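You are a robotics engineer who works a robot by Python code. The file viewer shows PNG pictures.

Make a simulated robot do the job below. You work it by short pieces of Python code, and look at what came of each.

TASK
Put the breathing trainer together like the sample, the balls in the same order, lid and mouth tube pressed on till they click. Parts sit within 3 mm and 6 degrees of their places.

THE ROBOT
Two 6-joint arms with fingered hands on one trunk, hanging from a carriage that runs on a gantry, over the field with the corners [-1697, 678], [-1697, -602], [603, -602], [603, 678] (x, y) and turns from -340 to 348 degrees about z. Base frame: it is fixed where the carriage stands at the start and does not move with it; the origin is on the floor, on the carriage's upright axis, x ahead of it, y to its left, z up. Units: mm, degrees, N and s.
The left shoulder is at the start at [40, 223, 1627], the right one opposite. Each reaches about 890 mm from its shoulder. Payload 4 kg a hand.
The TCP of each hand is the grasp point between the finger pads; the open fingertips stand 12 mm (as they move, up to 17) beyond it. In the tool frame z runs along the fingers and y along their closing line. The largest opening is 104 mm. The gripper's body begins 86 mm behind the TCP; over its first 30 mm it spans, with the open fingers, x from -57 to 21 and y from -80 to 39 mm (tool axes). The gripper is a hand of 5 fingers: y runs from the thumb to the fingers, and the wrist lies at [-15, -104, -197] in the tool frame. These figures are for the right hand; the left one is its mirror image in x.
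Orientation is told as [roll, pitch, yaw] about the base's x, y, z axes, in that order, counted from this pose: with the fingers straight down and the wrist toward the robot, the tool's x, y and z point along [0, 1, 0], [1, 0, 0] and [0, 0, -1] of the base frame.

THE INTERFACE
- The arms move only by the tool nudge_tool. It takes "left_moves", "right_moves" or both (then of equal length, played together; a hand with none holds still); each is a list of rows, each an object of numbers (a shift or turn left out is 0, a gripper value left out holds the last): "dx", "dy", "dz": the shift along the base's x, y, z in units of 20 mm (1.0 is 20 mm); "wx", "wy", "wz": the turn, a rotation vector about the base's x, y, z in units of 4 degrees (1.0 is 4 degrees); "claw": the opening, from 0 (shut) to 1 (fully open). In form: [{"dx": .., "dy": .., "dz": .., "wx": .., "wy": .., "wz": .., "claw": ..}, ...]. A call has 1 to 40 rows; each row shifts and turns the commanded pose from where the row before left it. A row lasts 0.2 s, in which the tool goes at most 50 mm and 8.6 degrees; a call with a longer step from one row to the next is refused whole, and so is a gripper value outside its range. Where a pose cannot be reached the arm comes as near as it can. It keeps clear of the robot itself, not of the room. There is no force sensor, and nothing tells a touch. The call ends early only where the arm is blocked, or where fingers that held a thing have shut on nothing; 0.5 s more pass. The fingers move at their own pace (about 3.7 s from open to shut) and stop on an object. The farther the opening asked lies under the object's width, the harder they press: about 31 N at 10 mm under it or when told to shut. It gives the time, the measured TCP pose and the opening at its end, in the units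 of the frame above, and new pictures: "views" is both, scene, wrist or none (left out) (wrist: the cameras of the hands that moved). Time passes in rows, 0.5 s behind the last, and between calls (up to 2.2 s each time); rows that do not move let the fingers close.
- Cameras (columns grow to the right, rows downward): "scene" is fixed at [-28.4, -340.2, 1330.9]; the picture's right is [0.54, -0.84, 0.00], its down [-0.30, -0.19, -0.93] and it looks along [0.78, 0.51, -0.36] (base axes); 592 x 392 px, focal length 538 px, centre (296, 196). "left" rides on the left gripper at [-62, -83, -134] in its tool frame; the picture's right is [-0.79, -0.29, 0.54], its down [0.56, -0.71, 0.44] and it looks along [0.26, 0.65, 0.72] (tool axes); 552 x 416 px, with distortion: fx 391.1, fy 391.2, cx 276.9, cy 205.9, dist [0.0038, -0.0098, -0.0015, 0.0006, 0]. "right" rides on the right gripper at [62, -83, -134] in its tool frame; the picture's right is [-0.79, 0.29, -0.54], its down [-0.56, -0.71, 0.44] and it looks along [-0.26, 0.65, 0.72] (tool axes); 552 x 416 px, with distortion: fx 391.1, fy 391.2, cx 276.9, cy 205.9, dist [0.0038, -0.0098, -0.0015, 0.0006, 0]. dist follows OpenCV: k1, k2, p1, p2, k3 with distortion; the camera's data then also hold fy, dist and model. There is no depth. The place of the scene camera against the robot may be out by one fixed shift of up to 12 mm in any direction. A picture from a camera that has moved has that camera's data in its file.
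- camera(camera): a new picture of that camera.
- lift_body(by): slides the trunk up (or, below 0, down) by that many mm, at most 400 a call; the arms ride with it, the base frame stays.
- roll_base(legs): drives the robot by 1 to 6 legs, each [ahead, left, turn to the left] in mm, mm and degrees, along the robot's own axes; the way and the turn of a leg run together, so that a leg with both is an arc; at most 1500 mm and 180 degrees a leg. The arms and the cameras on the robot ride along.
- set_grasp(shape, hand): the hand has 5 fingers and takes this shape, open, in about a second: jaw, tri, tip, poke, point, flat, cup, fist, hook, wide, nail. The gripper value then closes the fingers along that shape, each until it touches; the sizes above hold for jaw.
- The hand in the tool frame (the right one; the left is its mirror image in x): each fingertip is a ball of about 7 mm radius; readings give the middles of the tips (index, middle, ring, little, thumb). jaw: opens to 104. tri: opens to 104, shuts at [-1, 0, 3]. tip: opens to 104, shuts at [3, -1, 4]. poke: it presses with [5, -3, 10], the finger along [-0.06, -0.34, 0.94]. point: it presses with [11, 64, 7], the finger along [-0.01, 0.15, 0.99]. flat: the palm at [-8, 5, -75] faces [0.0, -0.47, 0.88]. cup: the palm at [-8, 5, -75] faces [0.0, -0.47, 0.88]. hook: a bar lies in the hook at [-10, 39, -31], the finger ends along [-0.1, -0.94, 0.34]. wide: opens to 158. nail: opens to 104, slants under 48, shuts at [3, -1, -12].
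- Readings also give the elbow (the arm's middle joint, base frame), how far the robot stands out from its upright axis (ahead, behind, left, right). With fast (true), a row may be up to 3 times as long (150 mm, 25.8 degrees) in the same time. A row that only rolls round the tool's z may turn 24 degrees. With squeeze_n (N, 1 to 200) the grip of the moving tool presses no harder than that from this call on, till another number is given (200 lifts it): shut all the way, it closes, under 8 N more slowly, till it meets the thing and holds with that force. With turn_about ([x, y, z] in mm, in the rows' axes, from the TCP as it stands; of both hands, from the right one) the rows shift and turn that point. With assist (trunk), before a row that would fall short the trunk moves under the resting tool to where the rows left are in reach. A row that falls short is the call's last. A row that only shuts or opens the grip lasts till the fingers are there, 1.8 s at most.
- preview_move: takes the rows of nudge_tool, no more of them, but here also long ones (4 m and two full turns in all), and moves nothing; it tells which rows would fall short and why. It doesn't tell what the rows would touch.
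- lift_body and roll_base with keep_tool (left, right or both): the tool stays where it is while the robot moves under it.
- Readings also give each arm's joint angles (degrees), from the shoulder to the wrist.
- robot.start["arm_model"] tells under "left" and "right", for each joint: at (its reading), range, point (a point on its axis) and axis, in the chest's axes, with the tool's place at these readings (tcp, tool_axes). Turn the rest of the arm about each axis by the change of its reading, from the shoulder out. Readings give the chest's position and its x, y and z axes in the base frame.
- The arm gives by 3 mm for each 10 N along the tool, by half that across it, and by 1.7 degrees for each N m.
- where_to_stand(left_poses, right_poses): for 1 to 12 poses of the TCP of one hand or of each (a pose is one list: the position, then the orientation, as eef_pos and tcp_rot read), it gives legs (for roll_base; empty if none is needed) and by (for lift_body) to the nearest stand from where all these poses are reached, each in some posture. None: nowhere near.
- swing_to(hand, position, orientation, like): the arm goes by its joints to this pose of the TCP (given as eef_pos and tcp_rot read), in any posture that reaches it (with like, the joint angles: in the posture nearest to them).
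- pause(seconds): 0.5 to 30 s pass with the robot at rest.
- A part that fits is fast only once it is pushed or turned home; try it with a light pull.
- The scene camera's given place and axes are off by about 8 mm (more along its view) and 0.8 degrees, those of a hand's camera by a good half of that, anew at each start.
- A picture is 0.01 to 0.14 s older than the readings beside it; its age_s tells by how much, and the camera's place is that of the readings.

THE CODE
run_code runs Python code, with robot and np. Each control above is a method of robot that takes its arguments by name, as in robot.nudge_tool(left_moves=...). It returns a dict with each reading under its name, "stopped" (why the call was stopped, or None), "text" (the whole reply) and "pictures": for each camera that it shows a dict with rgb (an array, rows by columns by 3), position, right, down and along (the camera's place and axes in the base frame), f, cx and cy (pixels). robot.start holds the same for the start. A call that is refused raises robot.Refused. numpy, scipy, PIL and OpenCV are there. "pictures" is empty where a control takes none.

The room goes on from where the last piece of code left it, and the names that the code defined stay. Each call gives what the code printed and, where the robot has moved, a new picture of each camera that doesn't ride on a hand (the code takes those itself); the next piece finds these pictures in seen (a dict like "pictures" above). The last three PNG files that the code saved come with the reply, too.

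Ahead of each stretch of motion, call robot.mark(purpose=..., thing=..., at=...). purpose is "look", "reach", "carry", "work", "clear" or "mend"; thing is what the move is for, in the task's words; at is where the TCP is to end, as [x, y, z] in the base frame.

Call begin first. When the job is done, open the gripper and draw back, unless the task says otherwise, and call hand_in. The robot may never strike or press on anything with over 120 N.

Request:
begin()

```text
The code runs in /workdir/runs/start0.
time: 0.0
left_eef_pos: [507.3, 357.7, 1170.4]
left_tcp_rot: [0.0, 0.0, -0.1]
left_width: 103.4
left_shape: jaw
left_fingertips: [[-11.0, 58.3, 2.9], [10.1, 58.8, 4.0], [30.8, 58.5, 0.0], [55.0, 55.6, -18.4], [-0.1, -58.3, 1.6]]
left_joint angles: [4.4, 16.7, 0.0, 103.6, 14.9, -70.4, 4.1]
left_elbow: [96.9, 321.1, 1303.1]
right_eef_pos: [614.2, -88.2, 980.2]
right_tcp_rot: [0.0, -0.1, 0.0]
right_width: 103.8
right_shape: jaw
right_fingertips: [[10.9, 58.0, 3.0], [-10.8, 59.2, 4.1], [-30.4, 58.6, -0.5], [-55.3, 55.1, -19.0], [-0.2, -58.7, 1.7]]
right_joint angles: [40.4, -5.3, 0.0, 15.4, 163.9, 19.6, -164.4]
right_elbow: [283.9, -190.5, 1385.4]
trunk travel left (down, up): [-800.0, 0.0]
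robot x, y, heading: [-1.0, -2.7, 0.1]
stands out: [690.0, 94.0, 419.0, 283.0]
chest position: [0.2, -0.0, 1627.7]
chest axes: [[1.0, 0.0, 0.0], [0.0, 1.0, 0.0], [0.0, 0.0, 1.0]]
at 0 s; pictures: scene
```

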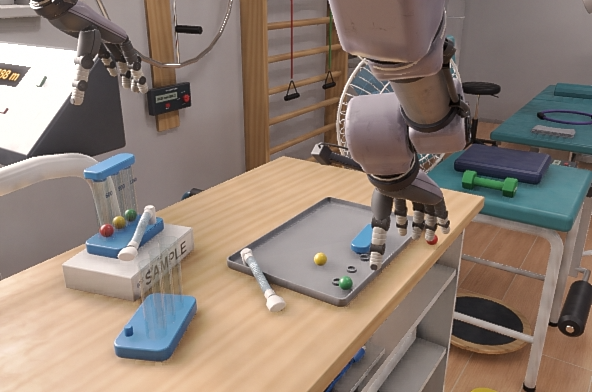

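```python
import numpy as np, cv2
from PIL import Image
print(robot.start.keys())
print(robot.start['text'])
print(robot.start['arm_model'])
P={}
for c in ['scene','left','right']:
    r=robot.camera(camera=c)
    p=r['pictures'][c]; P[c]=p
    print(c,{k:v for k,v in p.items() if k!='rgb'})
    im=Image.fromarray(p['rgb']); im=im.resize((im.width*2,im.height*2),Image.LANCZOS); im.save(f'{c}0.png')
```

```text
dict_keys(['stopped', 'text', 'time', 'left_eef_pos', 'left_tcp_rot', 'left_width', 'left_shape', 'left_fingertips', 'left_joint angles', 'left_elbow', 'right_eef_pos', 'right_tcp_rot', 'right_width', 'right_shape', 'right_fingertips', 'right_joint angles', 'right_elbow', 'trunk travel left (down, up)', 'robot x, y, heading', 'stands out', 'chest position', 'chest axes', 'pictures', 'arm_model'])
time: 0.0
left_eef_pos: [507.3, 357.7, 1170.4]
left_tcp_rot: [0.0, 0.0, -0.1]
left_width: 103.4
left_shape: jaw
left_fingertips: [[-11.0, 58.3, 2.9], [10.1, 58.8, 4.0], [30.8, 58.5, 0.0], [55.0, 55.6, -18.4], [-0.1, -58.3, 1.6]]
left_joint angles: [4.4, 16.7, 0.0, 103.6, 14.9, -70.4, 4.1]
left_elbow: [96.9, 321.1, 1303.1]
right_eef_pos: [614.2, -88.2, 980.2]
right_tcp_rot: [0.0, -0.1, 0.0]
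right_width: 103.8
right_shape: jaw
right_fingertips: [[10.9, 58.0, 3.0], [-10.8, 59.2, 4.1], [-30.4, 58.6, -0.5], [-55.3, 55.1, -19.0], [-0.2, -58.7, 1.7]]
right_joint angles: [40.4, -5.3, 0.0, 15.4, 163.9, 19.6, -164.4]
right_elbow: [283.9, -190.5, 1385.4]
trunk travel left (down, up): [-800.0, 0.0]
robot x, y, heading: [-1.0, -2.7, 0.1]
stands out: [690.0, 94.0, 419.0, 283.0]
chest position: [0.2, -0.0, 1627.7]
chest axes: [[1.0, 0.0, 0.0], [0.0, 1.0, 0.0], [0.0, 0.0, 1.0]]
{'left': {'at': [4.35, 16.67, 0.0, 103.56, 14.85, -70.41, 4.1], 'range': [[-66.0, 170.0], [-23.0, 147.0], [0.0, 0.0], [2.0, 144.0], [-164.0, 164.0], [-115.0, 115.0], [-172.0, 172.0]], 'point': [[40.0, 152.3, 0.0], [40.0, 223.0, 0.0], [47.5, 252.6, -98.6], [95.2, 321.7, -326.4], [198.5, 323.5, -324.5], [402.1, 371.8, -259.3], [435.2, 371.8, -303.2]], 'axis': [[0.0, -1.0, 0.0], [0.9971, 0.0, 0.0759], [0.0, 0.0, 0.0], [0.0218, -0.958, -0.2861], [-0.9523, 0.0673, -0.2977], [-0.057, -0.9974, -0.043], [-0.6018, -0.0001, 0.7986]], 'slides': [False, False, False, False, False, False, False], 'tcp': [506.6, 356.8, -456.6], 'tool_axes': [[-0.0001, 1.0, 0.0], [1.0, 0.0001, 0.0], [0.0, 0.0, -1.0]]}, 'right': {'at': [40.41, -5.32, 0.0, 15.43, 163.86, 19.57, -164.44], 'range': [[-66.0, 170.0], [-23.0, 147.0], [0.0, 0.0], [2.0, 144.0], [-164.0, 164.0], [-115.0, 115.0], [-172.0, 172.0]], 'point': [[40.0, -152.4, 0.0], [40.0, -223.0, 0.0], [106.6, -213.4, -78.3], [285.2, -191.1, -241.3], [349.7, -181.5, -321.5], [509.5, -102.5, -448.9], [542.6, -102.5, -492.8]], 'axis': [[0.0, -1.0, 0.0], [-0.7614, 0.0, -0.6483], [0.0, 0.0, 0.0], [0.0601, -0.9957, -0.0706], [0.8248, 0.0894, -0.5583], [-0.214, 0.9633, -0.162], [0.6018, -0.0006, -0.7986]], 'slides': [False, False, False, False, False, False, False], 'tcp': [614.0, -87.6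, -646.1], 'tool_axes': [[0.0003, 1.0, -0.0005], [1.0, -0.0003, 0.0], [0.0, -0.0005, -1.0]]}}
scene {'position': array([ -28.4, -340.2, 1330.9]), 'right': array([ 0.5429, -0.8398,  0.    ]), 'down': array([-0.2997, -0.1937, -0.9342]), 'along': array([ 0.7845,  0.5072, -0.3568]), 'f': 538.5, 'cx': 296.0, 'cy': 196.0, 'age_s': 0.067}
left {'position': array([ 423.9,  294.6, 1303.5]), 'right': array([-0.2889, -0.7886, -0.5429]), 'down': array([-0.7061,  0.5585, -0.4354]), 'along': array([ 0.6465,  0.2575, -0.7181]), 'f': 391.1, 'cx': 276.9, 'cy': 205.9, 'fy': 391.2, 'dist': array([ 0.0038, -0.0098, -0.0015,  0.0006,  0.    ]), 'model': 'radial', 'age_s': 0.064}
right {'position': array([ 530.8,  -24.9, 1115.3]), 'right': array([ 0.2891, -0.7882,  0.5434]), 'down': array([-0.706 , -0.5588, -0.435 ]), 'along': array([ 0.6466, -0.2578, -0.718 ]), 'f': 391.1, 'cx': 276.9, 'cy': 205.9, 'fy': 391.2, 'dist': array([ 0.0038, -0.0098, -0.0015,  0.0006,  0.    ]), 'model': 'radial', 'age_s': 0.094}
at 0 s; pictures: scene0.png, left0.png, right0.png
```

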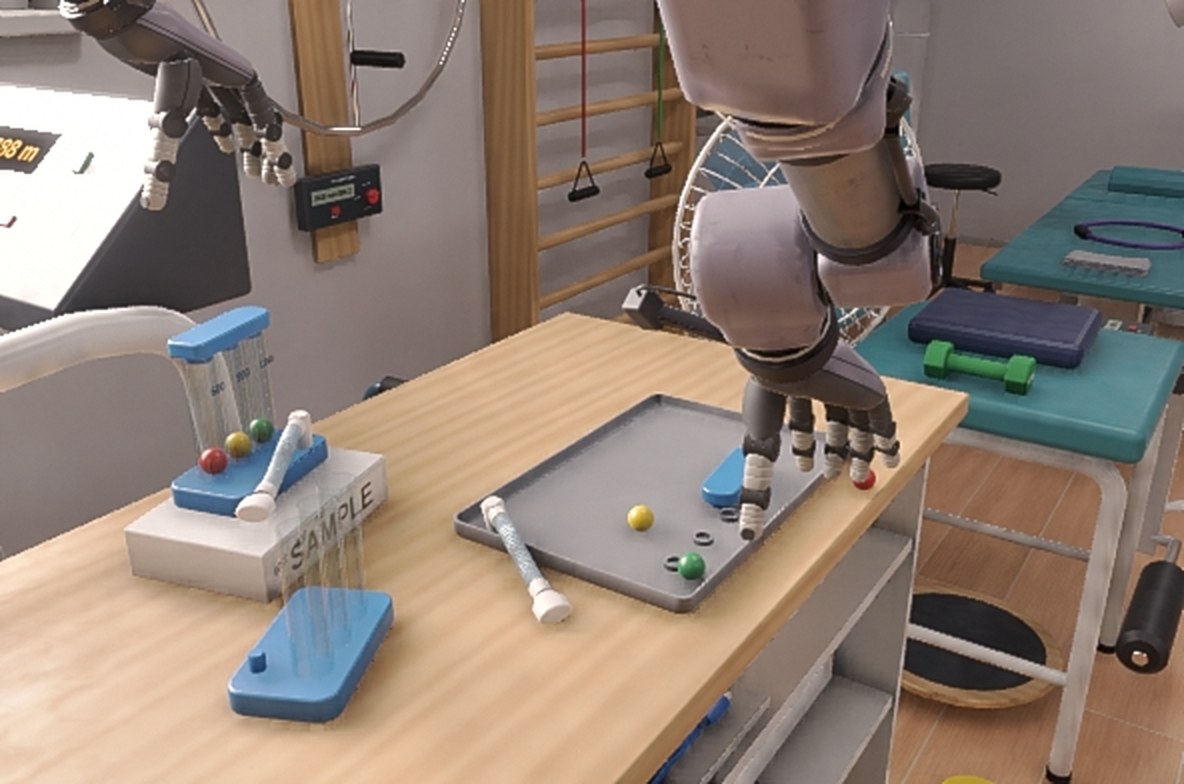

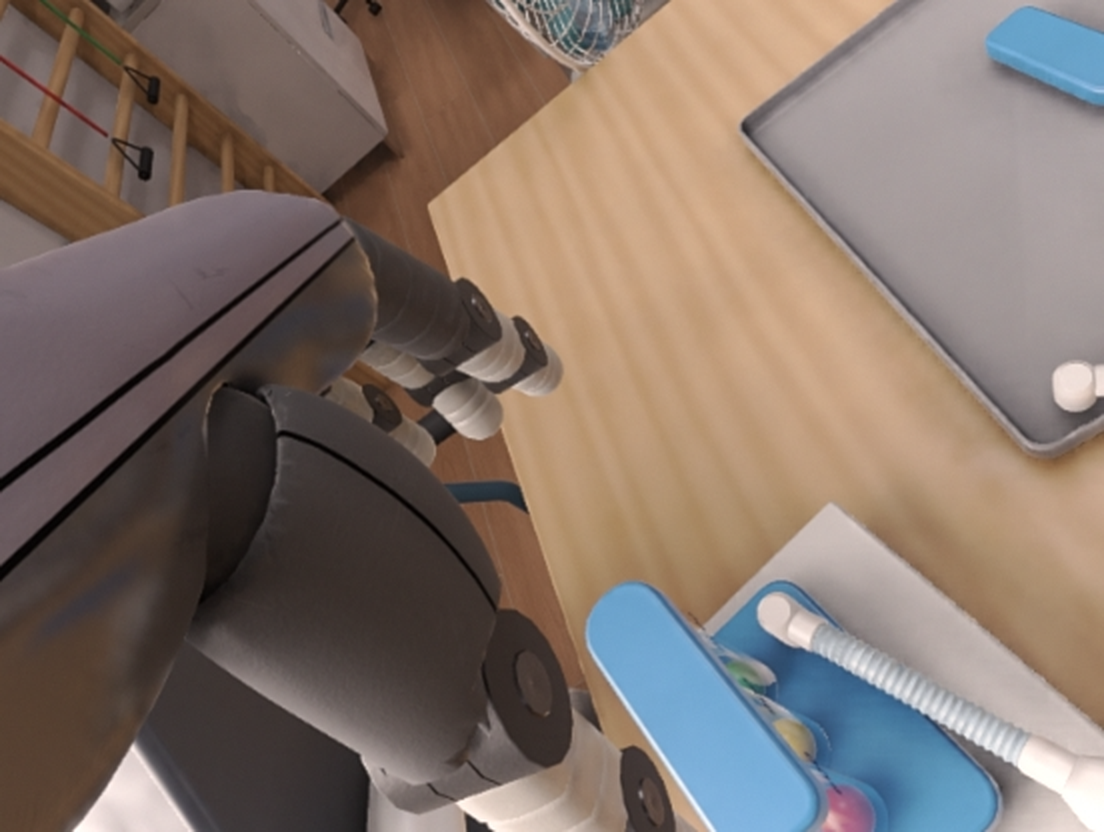

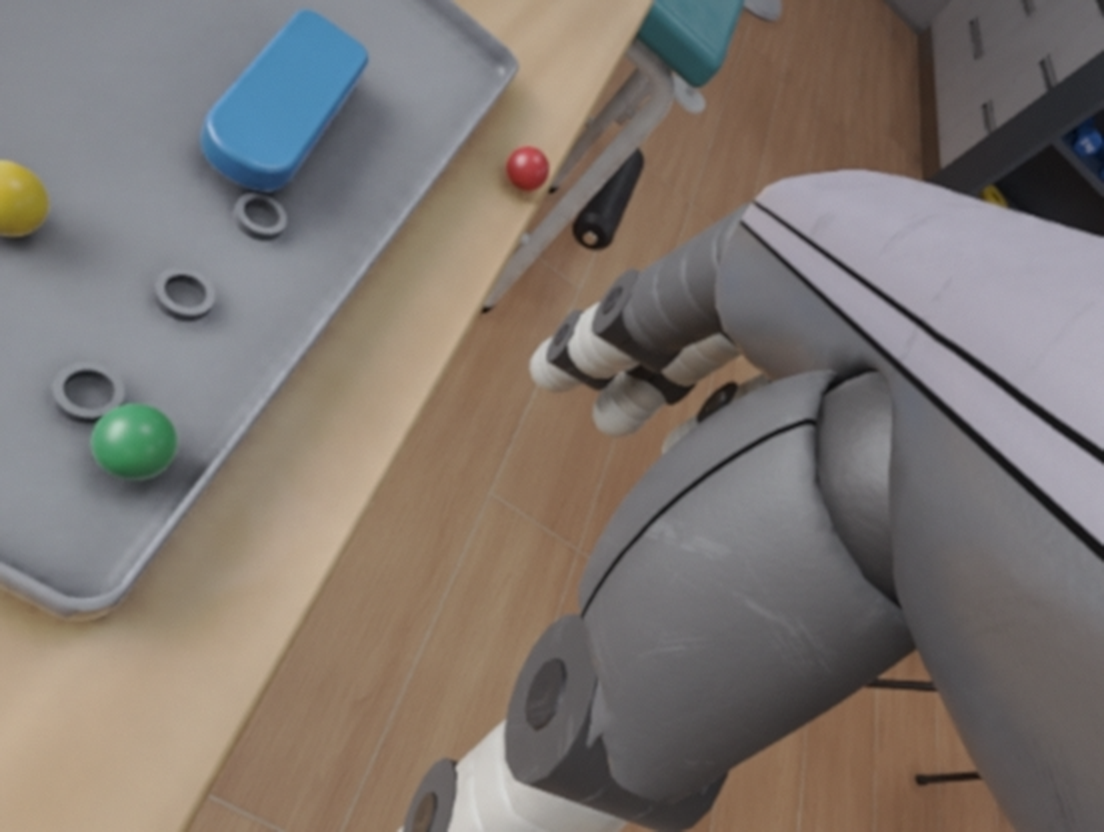

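```python
def crop(p,box,s,name,grid=0):
    rgb=p['rgb'] if isinstance(p,dict) else p
    x0,y0,x1,y1=box
    im=cv2.resize(rgb[y0:y1,x0:x1],None,fx=s,fy=s,interpolation=cv2.INTER_CUBIC)
    if grid:
        for x in range((x0//grid+1)*grid,x1,grid):
            X=int((x-x0+0.5)*s); cv2.line(im,(X,0),(X,8),(255,0,0),1); cv2.putText(im,str(x),(X-12,20),0,0.4,(255,0,0),1)
        for y in range((y0//grid+1)*grid,y1,grid):
            Y=int((y-y0+0.5)*s); cv2.line(im,(0,Y),(8,Y),(255,0,0),1); cv2.putText(im,str(y),(10,Y+4),0,0.4,(255,0,0),1)
    Image.fromarray(im).save(name); return im
def avg(c,n=8):
    a=[]
    for i in range(n):
        p=robot.camera(camera=c)['pictures'][c]; a.append(p['rgb'].astype(float))
    p=dict(p); p['rgb']=np.mean(a,0).round().astype(np.uint8); print('std',np.std(a,0).mean()); return p
S0=avg('scene'); L0=avg('left'); R0=avg('right')
crop(S0,(55,140,205,305),6,'a.png',10)
crop(S0,(100,225,220,370),7,'b.png',10)
crop(S0,(220,190,450,320),5,'c.png',10)
r=robot.camera(camera='scene');print(r['text'])
```

```text
std 0.6959659397073341
std 4.306591655009766
std 7.74695001802593
taken
at 0 s; pictures: a.png, b.png, c.png
```

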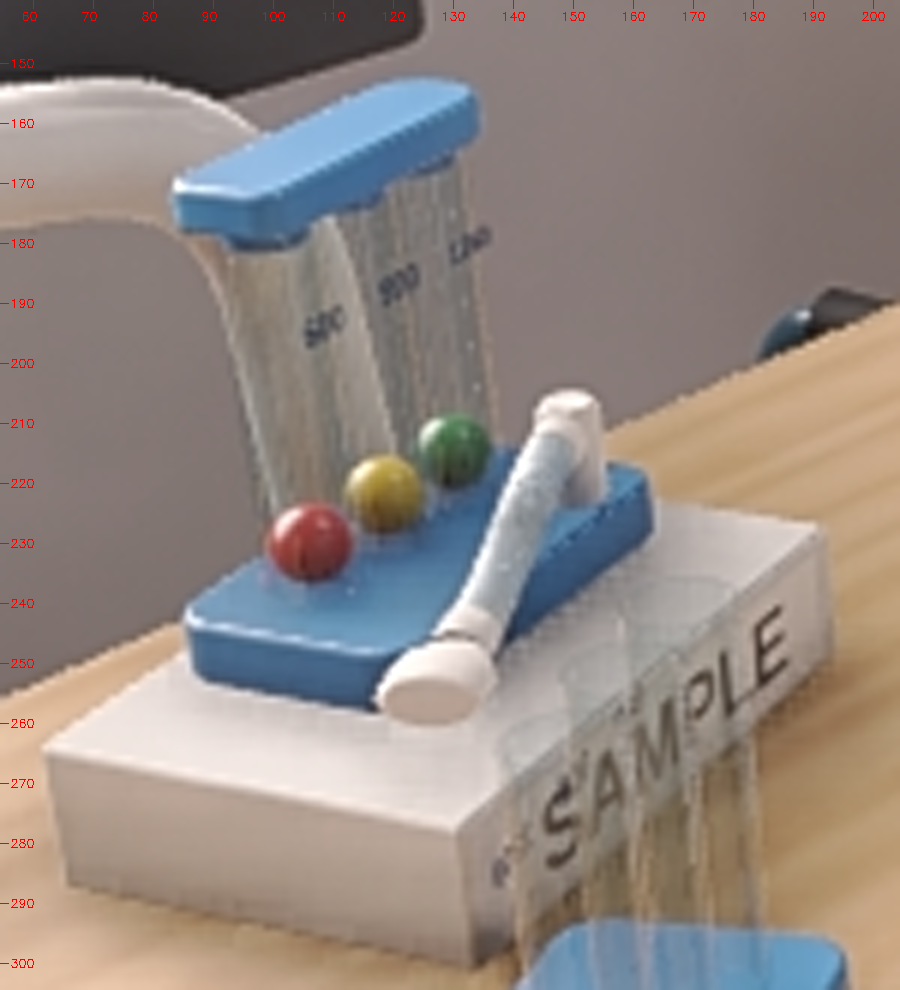

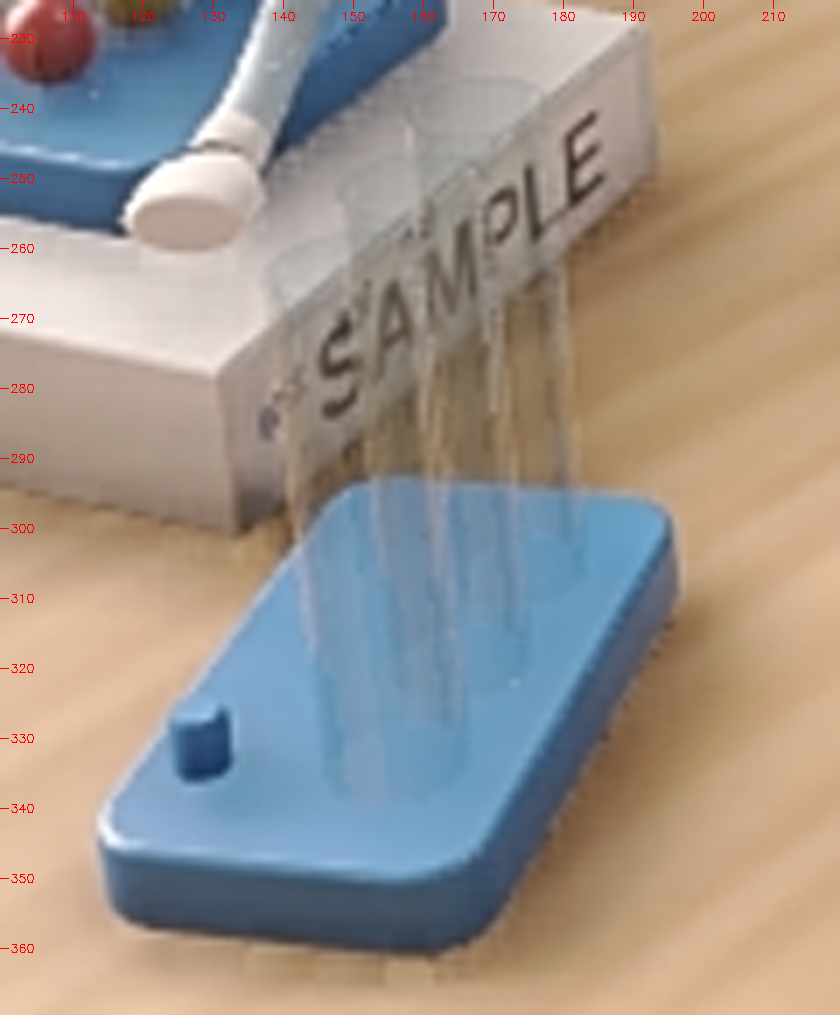

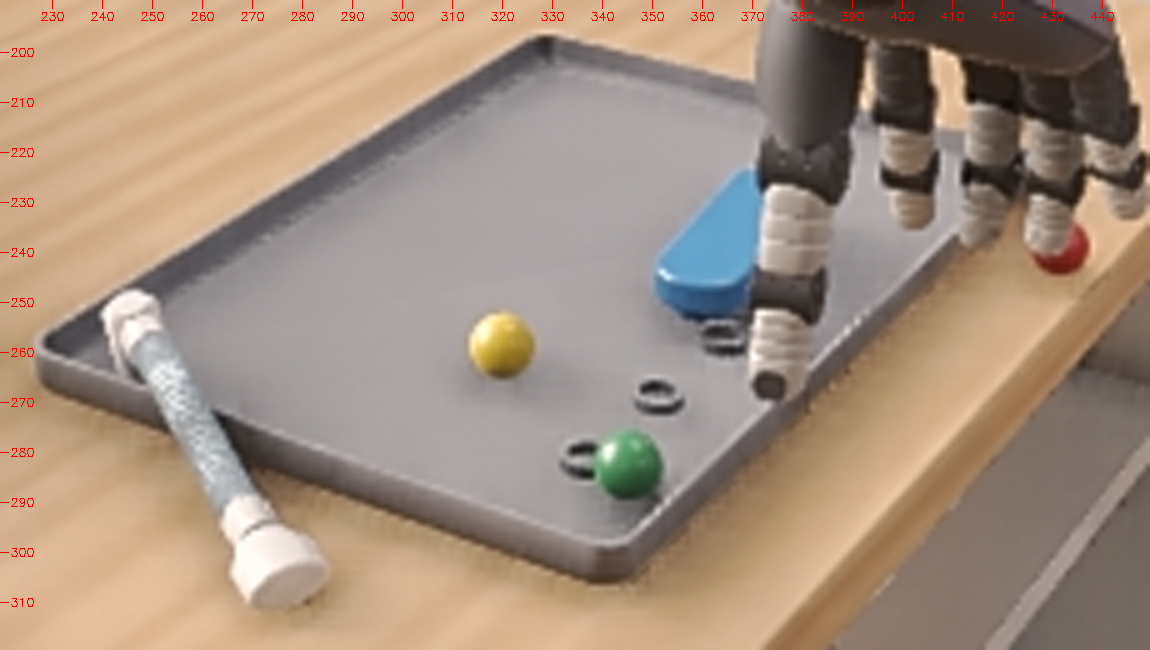

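```python
crop(P['left'],(280,240,552,416),4,'a.png',10)
crop(P['right'],(0,0,290,320),4,'b.png',10)
crop(P['left'],(350,0,552,240),4,'c.png',10)
for i in range(4):
    p=robot.camera(camera='right')['pictures']['right']; print(p['rgb'].mean((0,1)),p['position'])
```

```text
[141.53278289 132.4114322  126.06727721] [ 530.8  -24.9 1115.3]
[133.03873154 124.41161075 118.40855804] [ 530.8  -24.9 1115.3]
[129.50580059 121.08918182 115.23081278] [ 530.8  -24.9 1115.3]
[131.50107999 122.96392924 117.02910309] [ 530.8  -24.9 1115.3]
at 0 s; pictures: a.png, b.png, c.png
```

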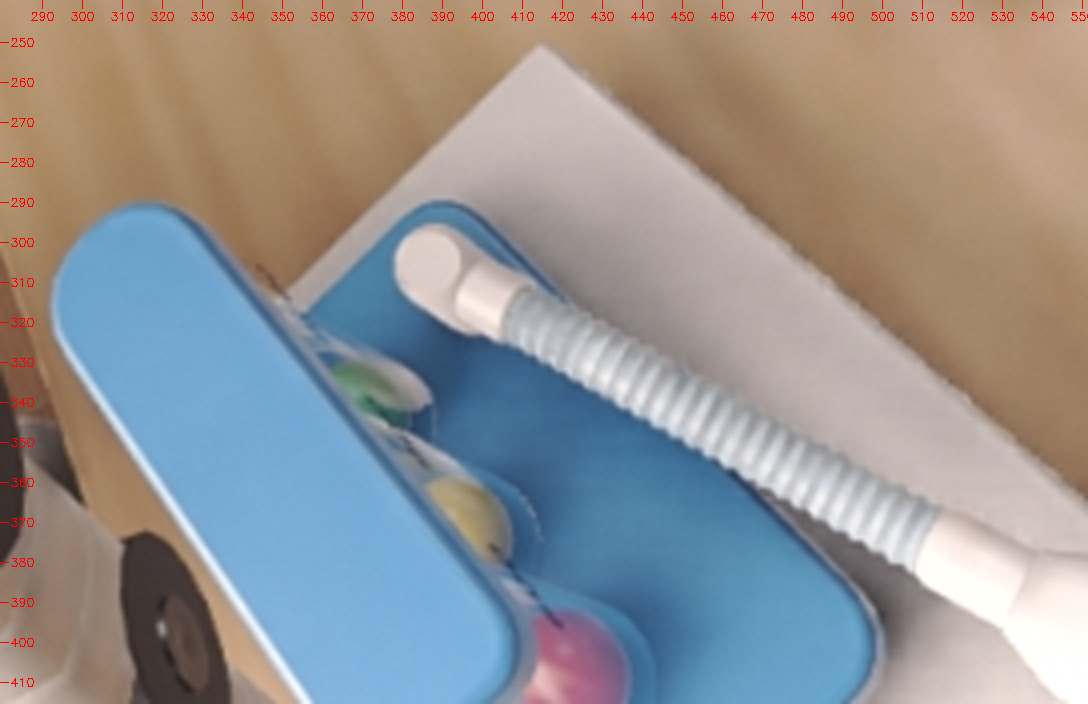

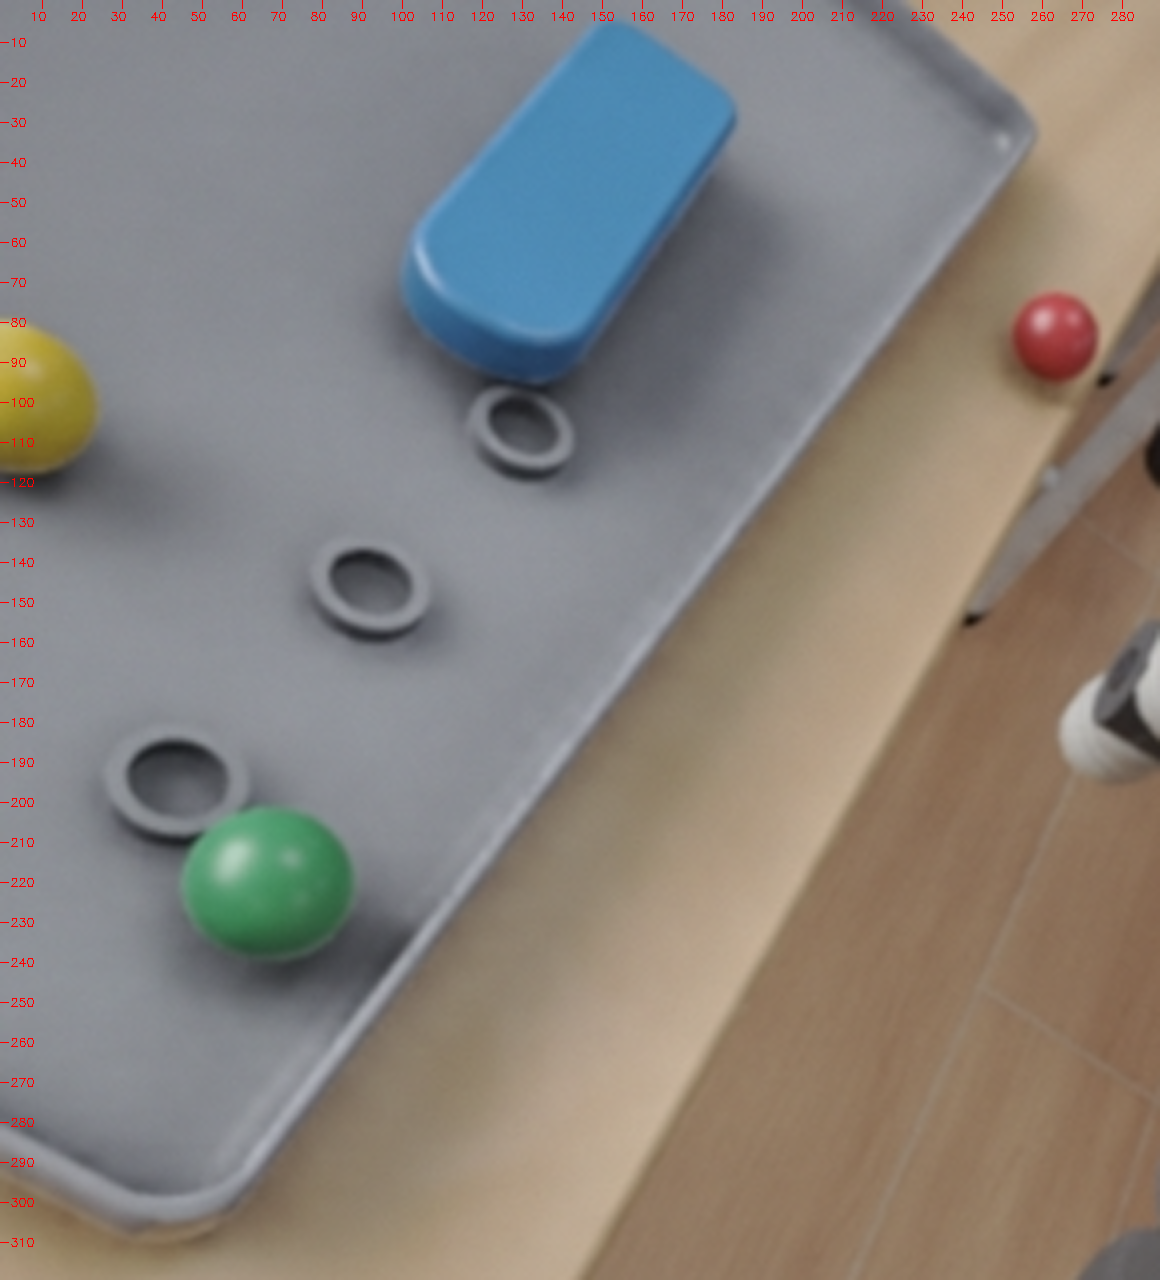

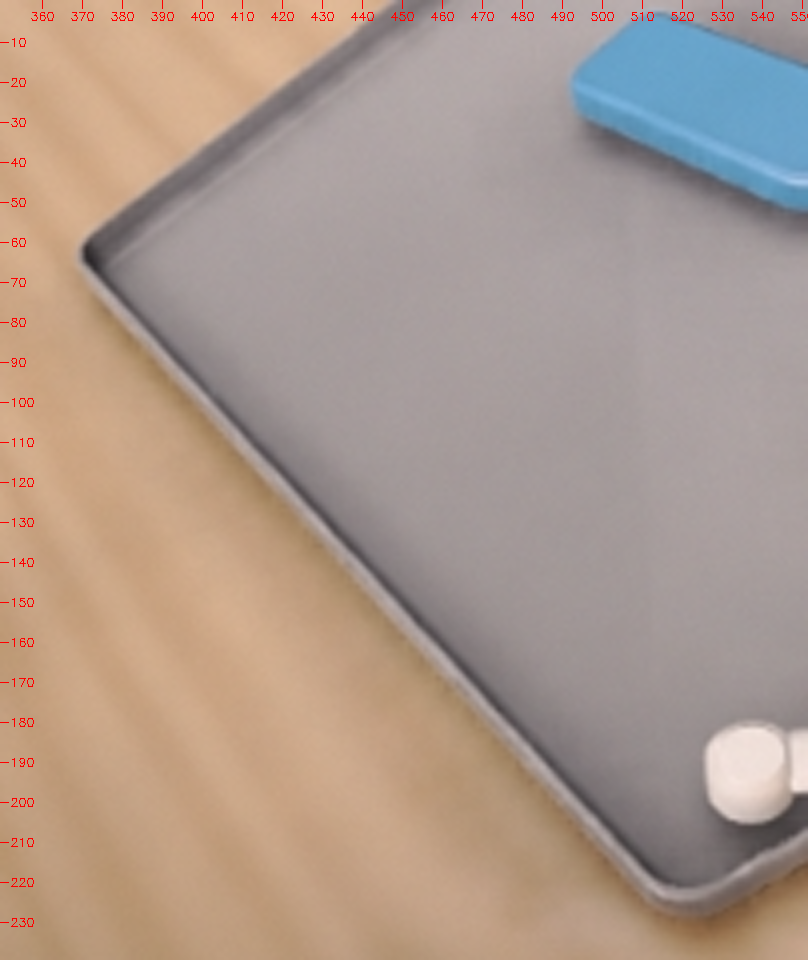

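```python
from scipy.spatial.transform import Rotation as Rot
from scipy.optimize import least_squares
np.set_printoptions(precision=2,suppress=True,linewidth=150)
def camR(p):
    M=np.array([p['right'],p['down'],p['along']]).T
    u,s,vt=np.linalg.svd(M); return u@vt
def KD(p):
    return np.array([[p['f'],0,p['cx']],[0,p.get('fy',p['f']),p['cy']],[0,0,1.]]),np.array(p.get('dist',np.zeros(5)),float)
def ray(p,uv):
    K,D=KD(p); n=cv2.undistortPoints(np.array([[uv]],float),K,D)[0,0]
    d=camR(p)@np.array([n[0],n[1],1]); return np.array(p['position'],float),d/np.linalg.norm(d)
def proj(p,X):
    X=np.atleast_2d(np.array(X,float)); K,D=KD(p)
    Xc=(X-p['position'])@camR(p)
    uv,_=cv2.projectPoints(Xc,np.zeros(3),np.zeros(3),K,D); return uv[:,0]
def tri(*obs):
    A=np.zeros((3,3));b=np.zeros(3)
    for p,uv in obs:
        o,d=ray(p,uv); M=np.eye(3)-np.outer(d,d); A+=M;b+=M@o
    X=np.linalg.solve(A,b)
    return X,[ (proj(p,X)[0]-uv).round(1) for p,uv in obs]
def onz(p,uv,z):
    o,d=ray(p,uv); return o+d*(z-o[2])/d[2]
S=P['scene'];L=P['left'];R=P['right']
pts={'green':((S,(345.3,282.6)),(R,(66.5,220.3))),
'yellow':((S,(320,258.6)),(R,(3,98.5))),
'red':((S,(431.6,238.7)),(R,(263.3,83.7))),
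'ring2':((S,(351.2,268.3)),(R,(91.8,146))),
'ring3':((S,(364.3,256.5)),(R,(129.7,106.5))),
'ring1':((S,(336.8,281)),(R,(43.7,194.5))),
'traycornerNR':((S,(341,299)),(R,(41,302))),
'traycornerFL':((S,(329,196.5)),(L,(369,62))),
'traycornerNL':((S,(227.5,260)),(L,(519,224))),
'elbowtop':((S,(245.6,250.5)),(L,(537,189.5))),
's_elbowtop':((S,(148.8,207.5)),(L,(386.3,304.8))),
's_red':((S,(106.2,230)),(L,(421,408))),
's_yel':((S,(118.5,222)),(L,(394,372.5))),
'boxcorner':((S,(191.5,227.5)),(L,(415,250.5))),
}
for k,o in pts.items(): print(k,*tri(*o))
R0m=np.array([[0,1,0],[1,0,0],[0,0,-1.]]).T
def toolR(rpy): return Rot.from_euler('xyz',rpy,degrees=True).as_matrix()@R0m
st=robot.start
for h in ['left','right']:
    T=np.array(st[h+'_fingertips'])@toolR(st[h+'_tcp_rot']).T+st[h+'_eef_pos']
    print(h,T,proj(S,T),proj(P[h],T))
```

```text
green [629.57   0.28 903.99] [array([-3.7,  0.3]), array([12.1,  0.7])]
yellow [662.49  63.29 914.85] [array([-2.2, -0.3]), array([8.2, 2.8])]
red [873.54 -51.86 886.91] [array([-3.9,  4.5]), array([ 9.9, -5.1])]
ring2 [681.13  17.37 900.07] [array([-3.9,  0.5]), array([11.7,  1.1])]
ring3 [726.2   16.9  901.07] [array([-4.5,  1.2]), array([12.3,  0.3])]
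ring1 [637.98  19.1  897.35] [array([-3.2,  0. ]), array([10.6,  1.3])]
traycornerNR [588.91 -14.55 900.79] [array([-3.6,  0.1]), array([12.9, -0.1])]
traycornerFL [941.37 208.83 894.47] [array([-3.5,  4.3]), array([-1.4, -8.3])]
traycornerNL [596.62 212.14 893.82] [array([-3.9,  2.3]), array([-0.3, -7.8])]
elbowtop [609.64 182.73 913.54] [array([-4.2,  2.8]), array([-0.4, -9. ])]
s_elbowtop [558.35 351.1  975.88] [array([-3.3,  1.1]), array([ 0.3, -6.9])]
s_red [480.22 368.65 959.82] [array([-3.1,  0.4]), array([ 0.6, -6.8])]
s_yel [511.12 375.09 961.04] [array([-3. ,  0.6]), array([ 0.6, -6.4])]
boxcorner [612.93 307.71 926.25] [array([-3.6,  1.8]), array([-0.1, -7.1])]
left [[ 565.58  346.6  1167.5 ]
 [ 566.12  367.7  1166.4 ]
 [ 565.85  388.4  1170.4 ]
 [ 563.    412.6  1188.8 ]
 [ 449.    357.7  1168.8 ]] [[139.08  98.26]
 [130.51  97.57]
 [121.58  93.92]
 [109.11  81.69]
 [ 72.13 109.15]] [[261.26 183.15]
 [231.48 206.08]
 [197.94 224.56]
 [140.04 239.84]
 [325.69 435.94]]
right [[ 672.21  -77.3   977.3 ]
 [ 673.41  -99.    976.2 ]
 [ 672.8  -118.6   980.8 ]
 [ 669.27 -143.5   999.3 ]
 [ 555.5   -88.4   978.4 ]] [[402.21 242.22]
 [416.21 246.06]
 [429.08 246.61]
 [446.27 240.05]
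 [375.88 275.88]] [[290.7  185.74]
 [321.45 208.2 ]
 [353.89 225.44]
 [412.51 242.37]
 [225.6  437.64]]
at 0 s; pictures: none, as the robot has not moved
```

```python
crop(S0,(360,195,460,280),10,'a.png',5)
crop(S0,(60,40,160,115),10,'b.png',5)
a=crop(R0,(255,140,375,240),5,'c.png',10)
b=crop(L0,(175,140,295,240),5,'c.png',10)
Image.fromarray(np.hstack([a,b])).save('c.png')
```

```text
at 0 s; pictures: a.png, b.png, c.png
```

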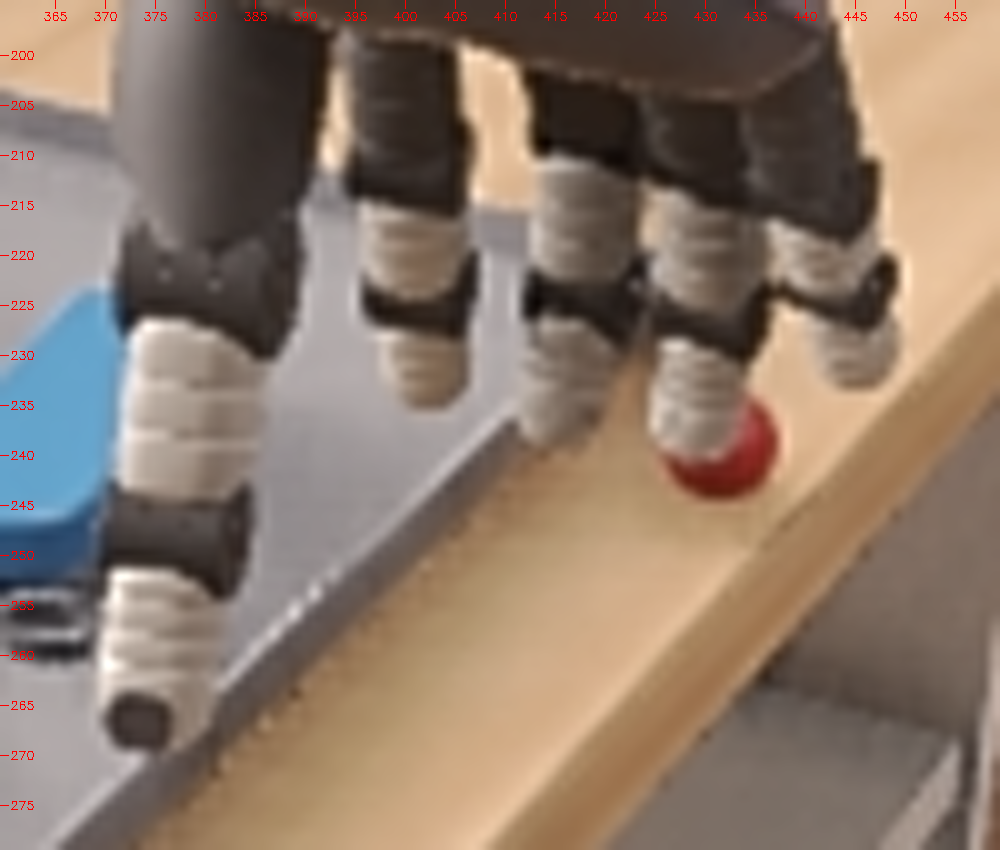

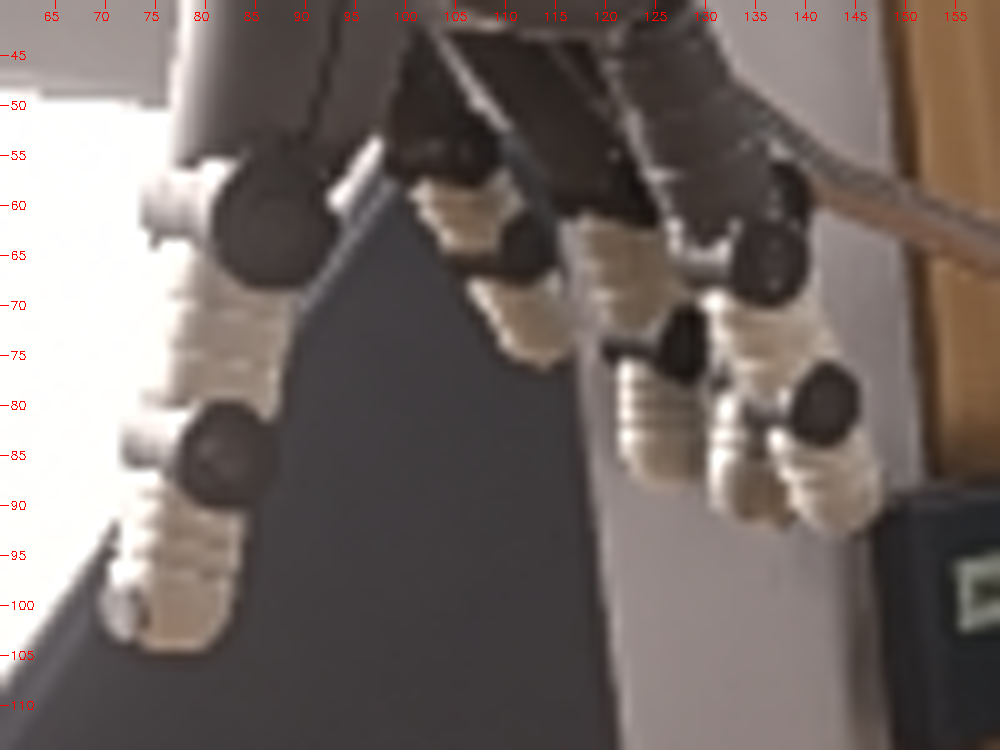

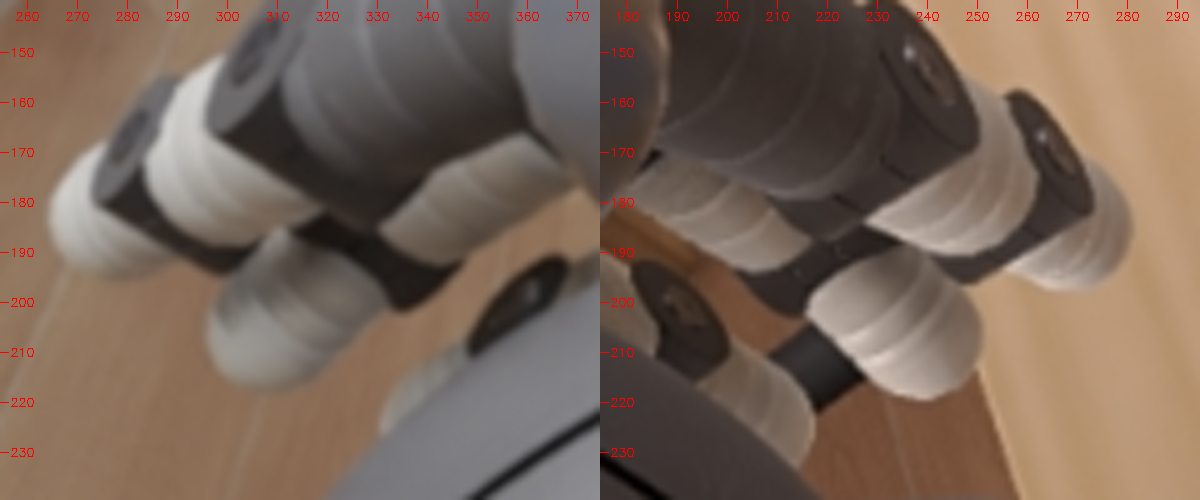

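```python
for c in P: P[c]['cam']=c
S0['cam']='scene';L0['cam']='left';R0['cam']='right'
CAL={c:np.zeros(6) for c in ['scene','left','right']}
def cal(p,C=None):
    C=C or CAL; d=C[p['cam']]; Rm=camR(p)
    q=dict(p); q['position']=np.array(p['position'])+Rm@d[:3]
    R2=Rm@Rot.from_rotvec(np.radians(d[3:])).as_matrix()
    q['right'],q['down'],q['along']=R2.T; return q
def tips(r,h): return np.array(r[h+'_fingertips'])@toolR(r[h+'_tcp_rot']).T+r[h+'_eef_pos']
OBS={k:[(p,uv,0.6) for p,uv in o] for k,o in pts.items()}
for k in ['yellow','s_red','s_yel','traycornerNR','traycornerFL','traycornerNL']:
    OBS[k]=[(p,uv,1.5) for p,uv,_ in OBS[k]]
KN=[]
TR=tips(st,'right');TL=tips(st,'left')
for X,uv in zip(TR,[(402,231),(415.8,234.8),(429,235.5),(445,229),(375.5,264.5)]): KN.append((S,X,uv,1.0))
for X,uv in zip(TL,[(143,88.5),(135,87.5),(126,84),(113,71.8),(77,99.5)]): KN.append((S,X,uv,1.0))
KN+=[(R,TR[0],(277.8,182.2),3),(R,TR[1],(309,204.5),3),(L,TL[0],(267.8,184.7),3),(L,TL[1],(238,206.5),3)]
def BA(extra=None,verbose=True):
    global CAL,XP
    keys=list(OBS); cams=['scene','left','right']
    X0=[tri(*[(cal(p),uv) for p,uv,_ in OBS[k]])[0] for k in keys]
    x0=np.concatenate([CAL[c] for c in cams]+X0)
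    def f(x):
        C={c:x[6*i:6*i+6] for i,c in enumerate(cams)}; X=x[18:].reshape(-1,3); r=[]
        cache={}
        def g(p):
            if id(p) not in cache: cache[id(p)]=cal(p,C)
            return cache[id(p)]
        r+=list(C['scene']/[10,10,14,.8,.8,.8])+list(C['left']/[4,4,6,.45,.45,.45])+list(C['right']/[4,4,6,.45,.45,.45])
        for k,Xk in zip(keys,X):
            for p,uv,s in OBS[k]: r+=list((proj(g(p),Xk)[0]-uv)/s)
        for p,Xk,uv,s in KN: r+=list((proj(g(p),Xk)[0]-uv)/s)
        if extra: r+=list(extra(dict(zip(keys,X))))
        return np.array(r)
    res=least_squares(f,x0,loss='soft_l1',f_scale=2); x=res.x
    CAL={c:x[6*i:6*i+6] for i,c in enumerate(cams)}; XP=dict(zip(keys,x[18:].reshape(-1,3)))
    cov=np.linalg.inv(res.jac.T@res.jac); sd=np.sqrt(np.diag(cov))
    if verbose:
        print('cost',res.cost)
        for i,c in enumerate(cams): print(c,CAL[c],sd[6*i:6*i+6])
        for i,k in enumerate(keys): print(k,XP[k],sd[18+3*i:21+3*i],[tuple((proj(cal(p),XP[k])[0]-uv).round(1).tolist()) for p,uv,s in OBS[k]])
        print([tuple((proj(cal(p),X)[0]-uv).round(1).tolist()) for p,X,uv,s in KN])
def ex(X):
    return [(X['green'][2]-X['yellow'][2])/.5,(X['ring1'][2]-X['ring2'][2])/.3,(X['ring3'][2]-X['ring2'][2])/.3,(X['traycornerNR'][2]-X['traycornerFL'][2])/1,(X['traycornerNR'][2]-X['traycornerNL'][2])/1,(X['green'][2]-X['red'][2]-2)/1.5]
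BA(ex)
```

```text
cost 5.859301889899595
scene [  2.16   2.42 -11.71  -0.97  -0.33  -0.15] [4.92 4.47 2.19 0.3  0.32 0.11]
left [-2.61 -0.36 -4.5  -0.01 -0.1  -0.28] [1.83 1.65 3.65 0.31 0.4  0.32]
right [ 5.56  1.16  3.4  -0.11  0.38  0.19] [1.88 1.66 2.18 0.37 0.4  0.39]
green [643.83   1.94 874.65] [2.23 1.17 2.35] [(-0.1, 0.2), (0.0, -0.0)]
yellow [691.87  77.65 874.65] [3.08 2.05 2.39] [(0.3, 0.1), (-0.1, -0.0)]
red [882.72 -56.7  872.07] [4.71 1.53 2.63] [(-0.2, -0.3), (0.1, 0.1)]
ring2 [704.33  22.37 866.46] [2.89 1.39 2.46] [(0.0, 0.1), (-0.0, -0.0)]
ring3 [755.14  22.46 866.48] [3.43 1.45 2.47] [(-0.0, 0.2), (0.0, -0.1)]
ring1 [654.44  22.94 866.44] [2.43 1.4  2.46] [(0.1, -0.3), (-0.0, 0.1)]
traycornerNR [596.86 -15.16 874.61] [1.99 1.31 2.73] [(-0.6, 0.3), (0.2, -0.0)]
traycornerFL [955.09 212.47 874.6 ] [6.03 3.62 2.87] [(-0.2, 0.2), (-0.0, -0.2)]
traycornerNL [599.   212.77 874.56] [3.03 2.62 2.76] [(0.0, -0.2), (0.1, 0.0)]
elbowtop [612.11 182.42 895.46] [2.81 2.26 2.3 ] [(-0.3, 0.2), (-0.0, -0.2)]
s_elbowtop [562.54 359.89 953.52] [2.3  2.09 2.01] [(0.3, -0.1), (-0.0, 0.2)]
s_red [479.21 377.78 937.01] [2.65 2.62 3.6 ] [(-0.6, 0.1), (0.1, -0.3)]
s_yel [512.48 385.23 937.46] [2.74 2.71 3.77] [(-0.2, 0.0), (0.0, -0.1)]
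boxcorner [618.34 313.64 903.96] [2.65 2.29 2.31] [(0.3, -0.1), (-0.0, 0.2)]
[(0.2, 0.2), (0.2, 0.2), (-0.4, 0.0), (0.5, 0.0), (0.3, -0.7), (-0.1, -0.0), (-0.5, 0.3), (-0.4, 0.1), (0.3, 0.2), (0.1, -0.4), (-0.4, 0.2), (0.1, 0.7), (-0.5, -0.5), (-0.1, -0.0)]
at 0 s; pictures: none, as the robot has not moved
```

```python
Sc,Lc,Rc=cal(S0),cal(L0),cal(R0)
def ang(p,a,b):
    return np.arccos(ray(p,a)[1]@ray(p,b)[1])
print('ball d',ang(Rc,(45,220),(88,220))*np.linalg.norm(XP['green']-Rc['position']),ang(Rc,(252.7,83.7),(274,83.7))*np.linalg.norm(XP['red']-Rc['position']),ang(Sc,(313.3,258.6),(326.6,258.6))*np.linalg.norm(XP['yellow']-Sc['position']))
def ortho(p,z,xr,yr,s,name=None,grid=20):
    # picture: up = +x, left = +y
    xs=np.arange(xr[1],xr[0],-1/s); ys=np.arange(yr[1],yr[0],-1/s)
    G=np.stack(np.meshgrid(xs,ys,indexing='ij'),-1); G=np.concatenate([G,np.full(G.shape[:2]+(1,),z)],-1)
    Xc=(G.reshape(-1,3)-p['position'])@camR(p); K,D=KD(p)
    x=Xc[:,0]/Xc[:,2];y=Xc[:,1]/Xc[:,2];r2=x*x+y*y;k=1+D[0]*r2+D[1]*r2*r2
    xd=x*k+2*D[2]*x*y+D[3]*(r2+2*x*x);yd=y*k+D[2]*(r2+2*y*y)+2*D[3]*x*y
    u=(K[0,0]*xd+K[0,2]).reshape(G.shape[:2]).astype(np.float32);v=(K[1,1]*yd+K[1,2]).reshape(G.shape[:2]).astype(np.float32)
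    im=cv2.remap(p['rgb'],u,v,cv2.INTER_CUBIC)
    for x in range(int(np.ceil(xr[0]/grid))*grid,xr[1],grid):
        Y=int((xr[1]-x)*s); cv2.line(im,(0,Y),(8,Y),(255,0,0),1); cv2.putText(im,str(x),(10,Y+4),0,0.4,(255,0,0),1)
        for y in range(int(np.ceil(yr[0]/grid))*grid,yr[1],grid): cv2.circle(im,(int((yr[1]-y)*s),Y),1,(255,0,0),-1)
    for y in range(int(np.ceil(yr[0]/grid))*grid,yr[1],grid):
        X=int((yr[1]-y)*s); cv2.line(im,(X,0),(X,8),(255,0,0),1); cv2.putText(im,str(y),(X-12,20),0,0.4,(255,0,0),1)
    if name: Image.fromarray(im).save(name)
    return im
zt=861
print('base bottom',[onz(Sc,uv,zt) for uv in [(120,356.5),(158,360.5),(196.5,310)]])
for z in [875,877,879,881]: print(z,[onz(Sc,uv,z) for uv in [(119,346.5),(157,350)]])
print('box',onz(Sc,(133,301),zt),onz(Sc,(130.5,278),904),onz(Sc,(66,286.5),zt),onz(Sc,(61.5,265),904))
ortho(Sc,879,(300,540),(40,260),4,'a.png')
ortho(Sc,875,(440,980),(-100,260),2,'b.png',40)
print(tri((Sc,(97.5,173)),(Lc,(408,403))),tri((Sc,(128,254)),(Lc,(560,402))))
print('table edge',[onz(Sc,uv,zt) for uv in [(310,391),(400,290),(483,197)]],[onz(Rc,uv,zt) for uv in [(145,318),(267,104)]])
```

```text
ball d 22.78947473828214 22.10454926982717 23.521364871234937
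base bottom [array([329.36, 175.61, 861.  ]), array([351.67, 126.58, 861.  ]), array([467.86, 165.56, 861.  ])]
875 [array([331.63, 177.8 , 875.  ]), array([354.46, 129.53, 875.  ])]
877 [array([330.02, 175.5 , 877.  ]), array([352.75, 127.44, 877.  ])]
879 [array([328.41, 173.2 , 879.  ]), array([351.04, 125.36, 879.  ])]
881 [array([326.8, 170.9, 881. ]), array([349.33, 123.27, 881.  ])]
box [431.33 266.91 861.  ] [430.45 264.49 904.  ] [400.05 393.76 861.  ] [397.01 390.18 904.  ]
(array([ 466.96,  359.32, 1047.3 ]), [array([ 0.3, -0. ]), array([-0.1,  0.7])]) (array([446.22, 284.83, 932.73]), [array([-0.5,  0.1]), array([-0. , -1.1])])
table edge [array([414.15, -73.52, 861.  ]), array([693.61, -73.53, 861.  ]), array([1181.1 ,  -73.79,  861.  ])] [array([620.29, -69.91, 861.  ]), array([874.32, -71.97, 861.  ])]
at 0 s; pictures: a.png, b.png
```

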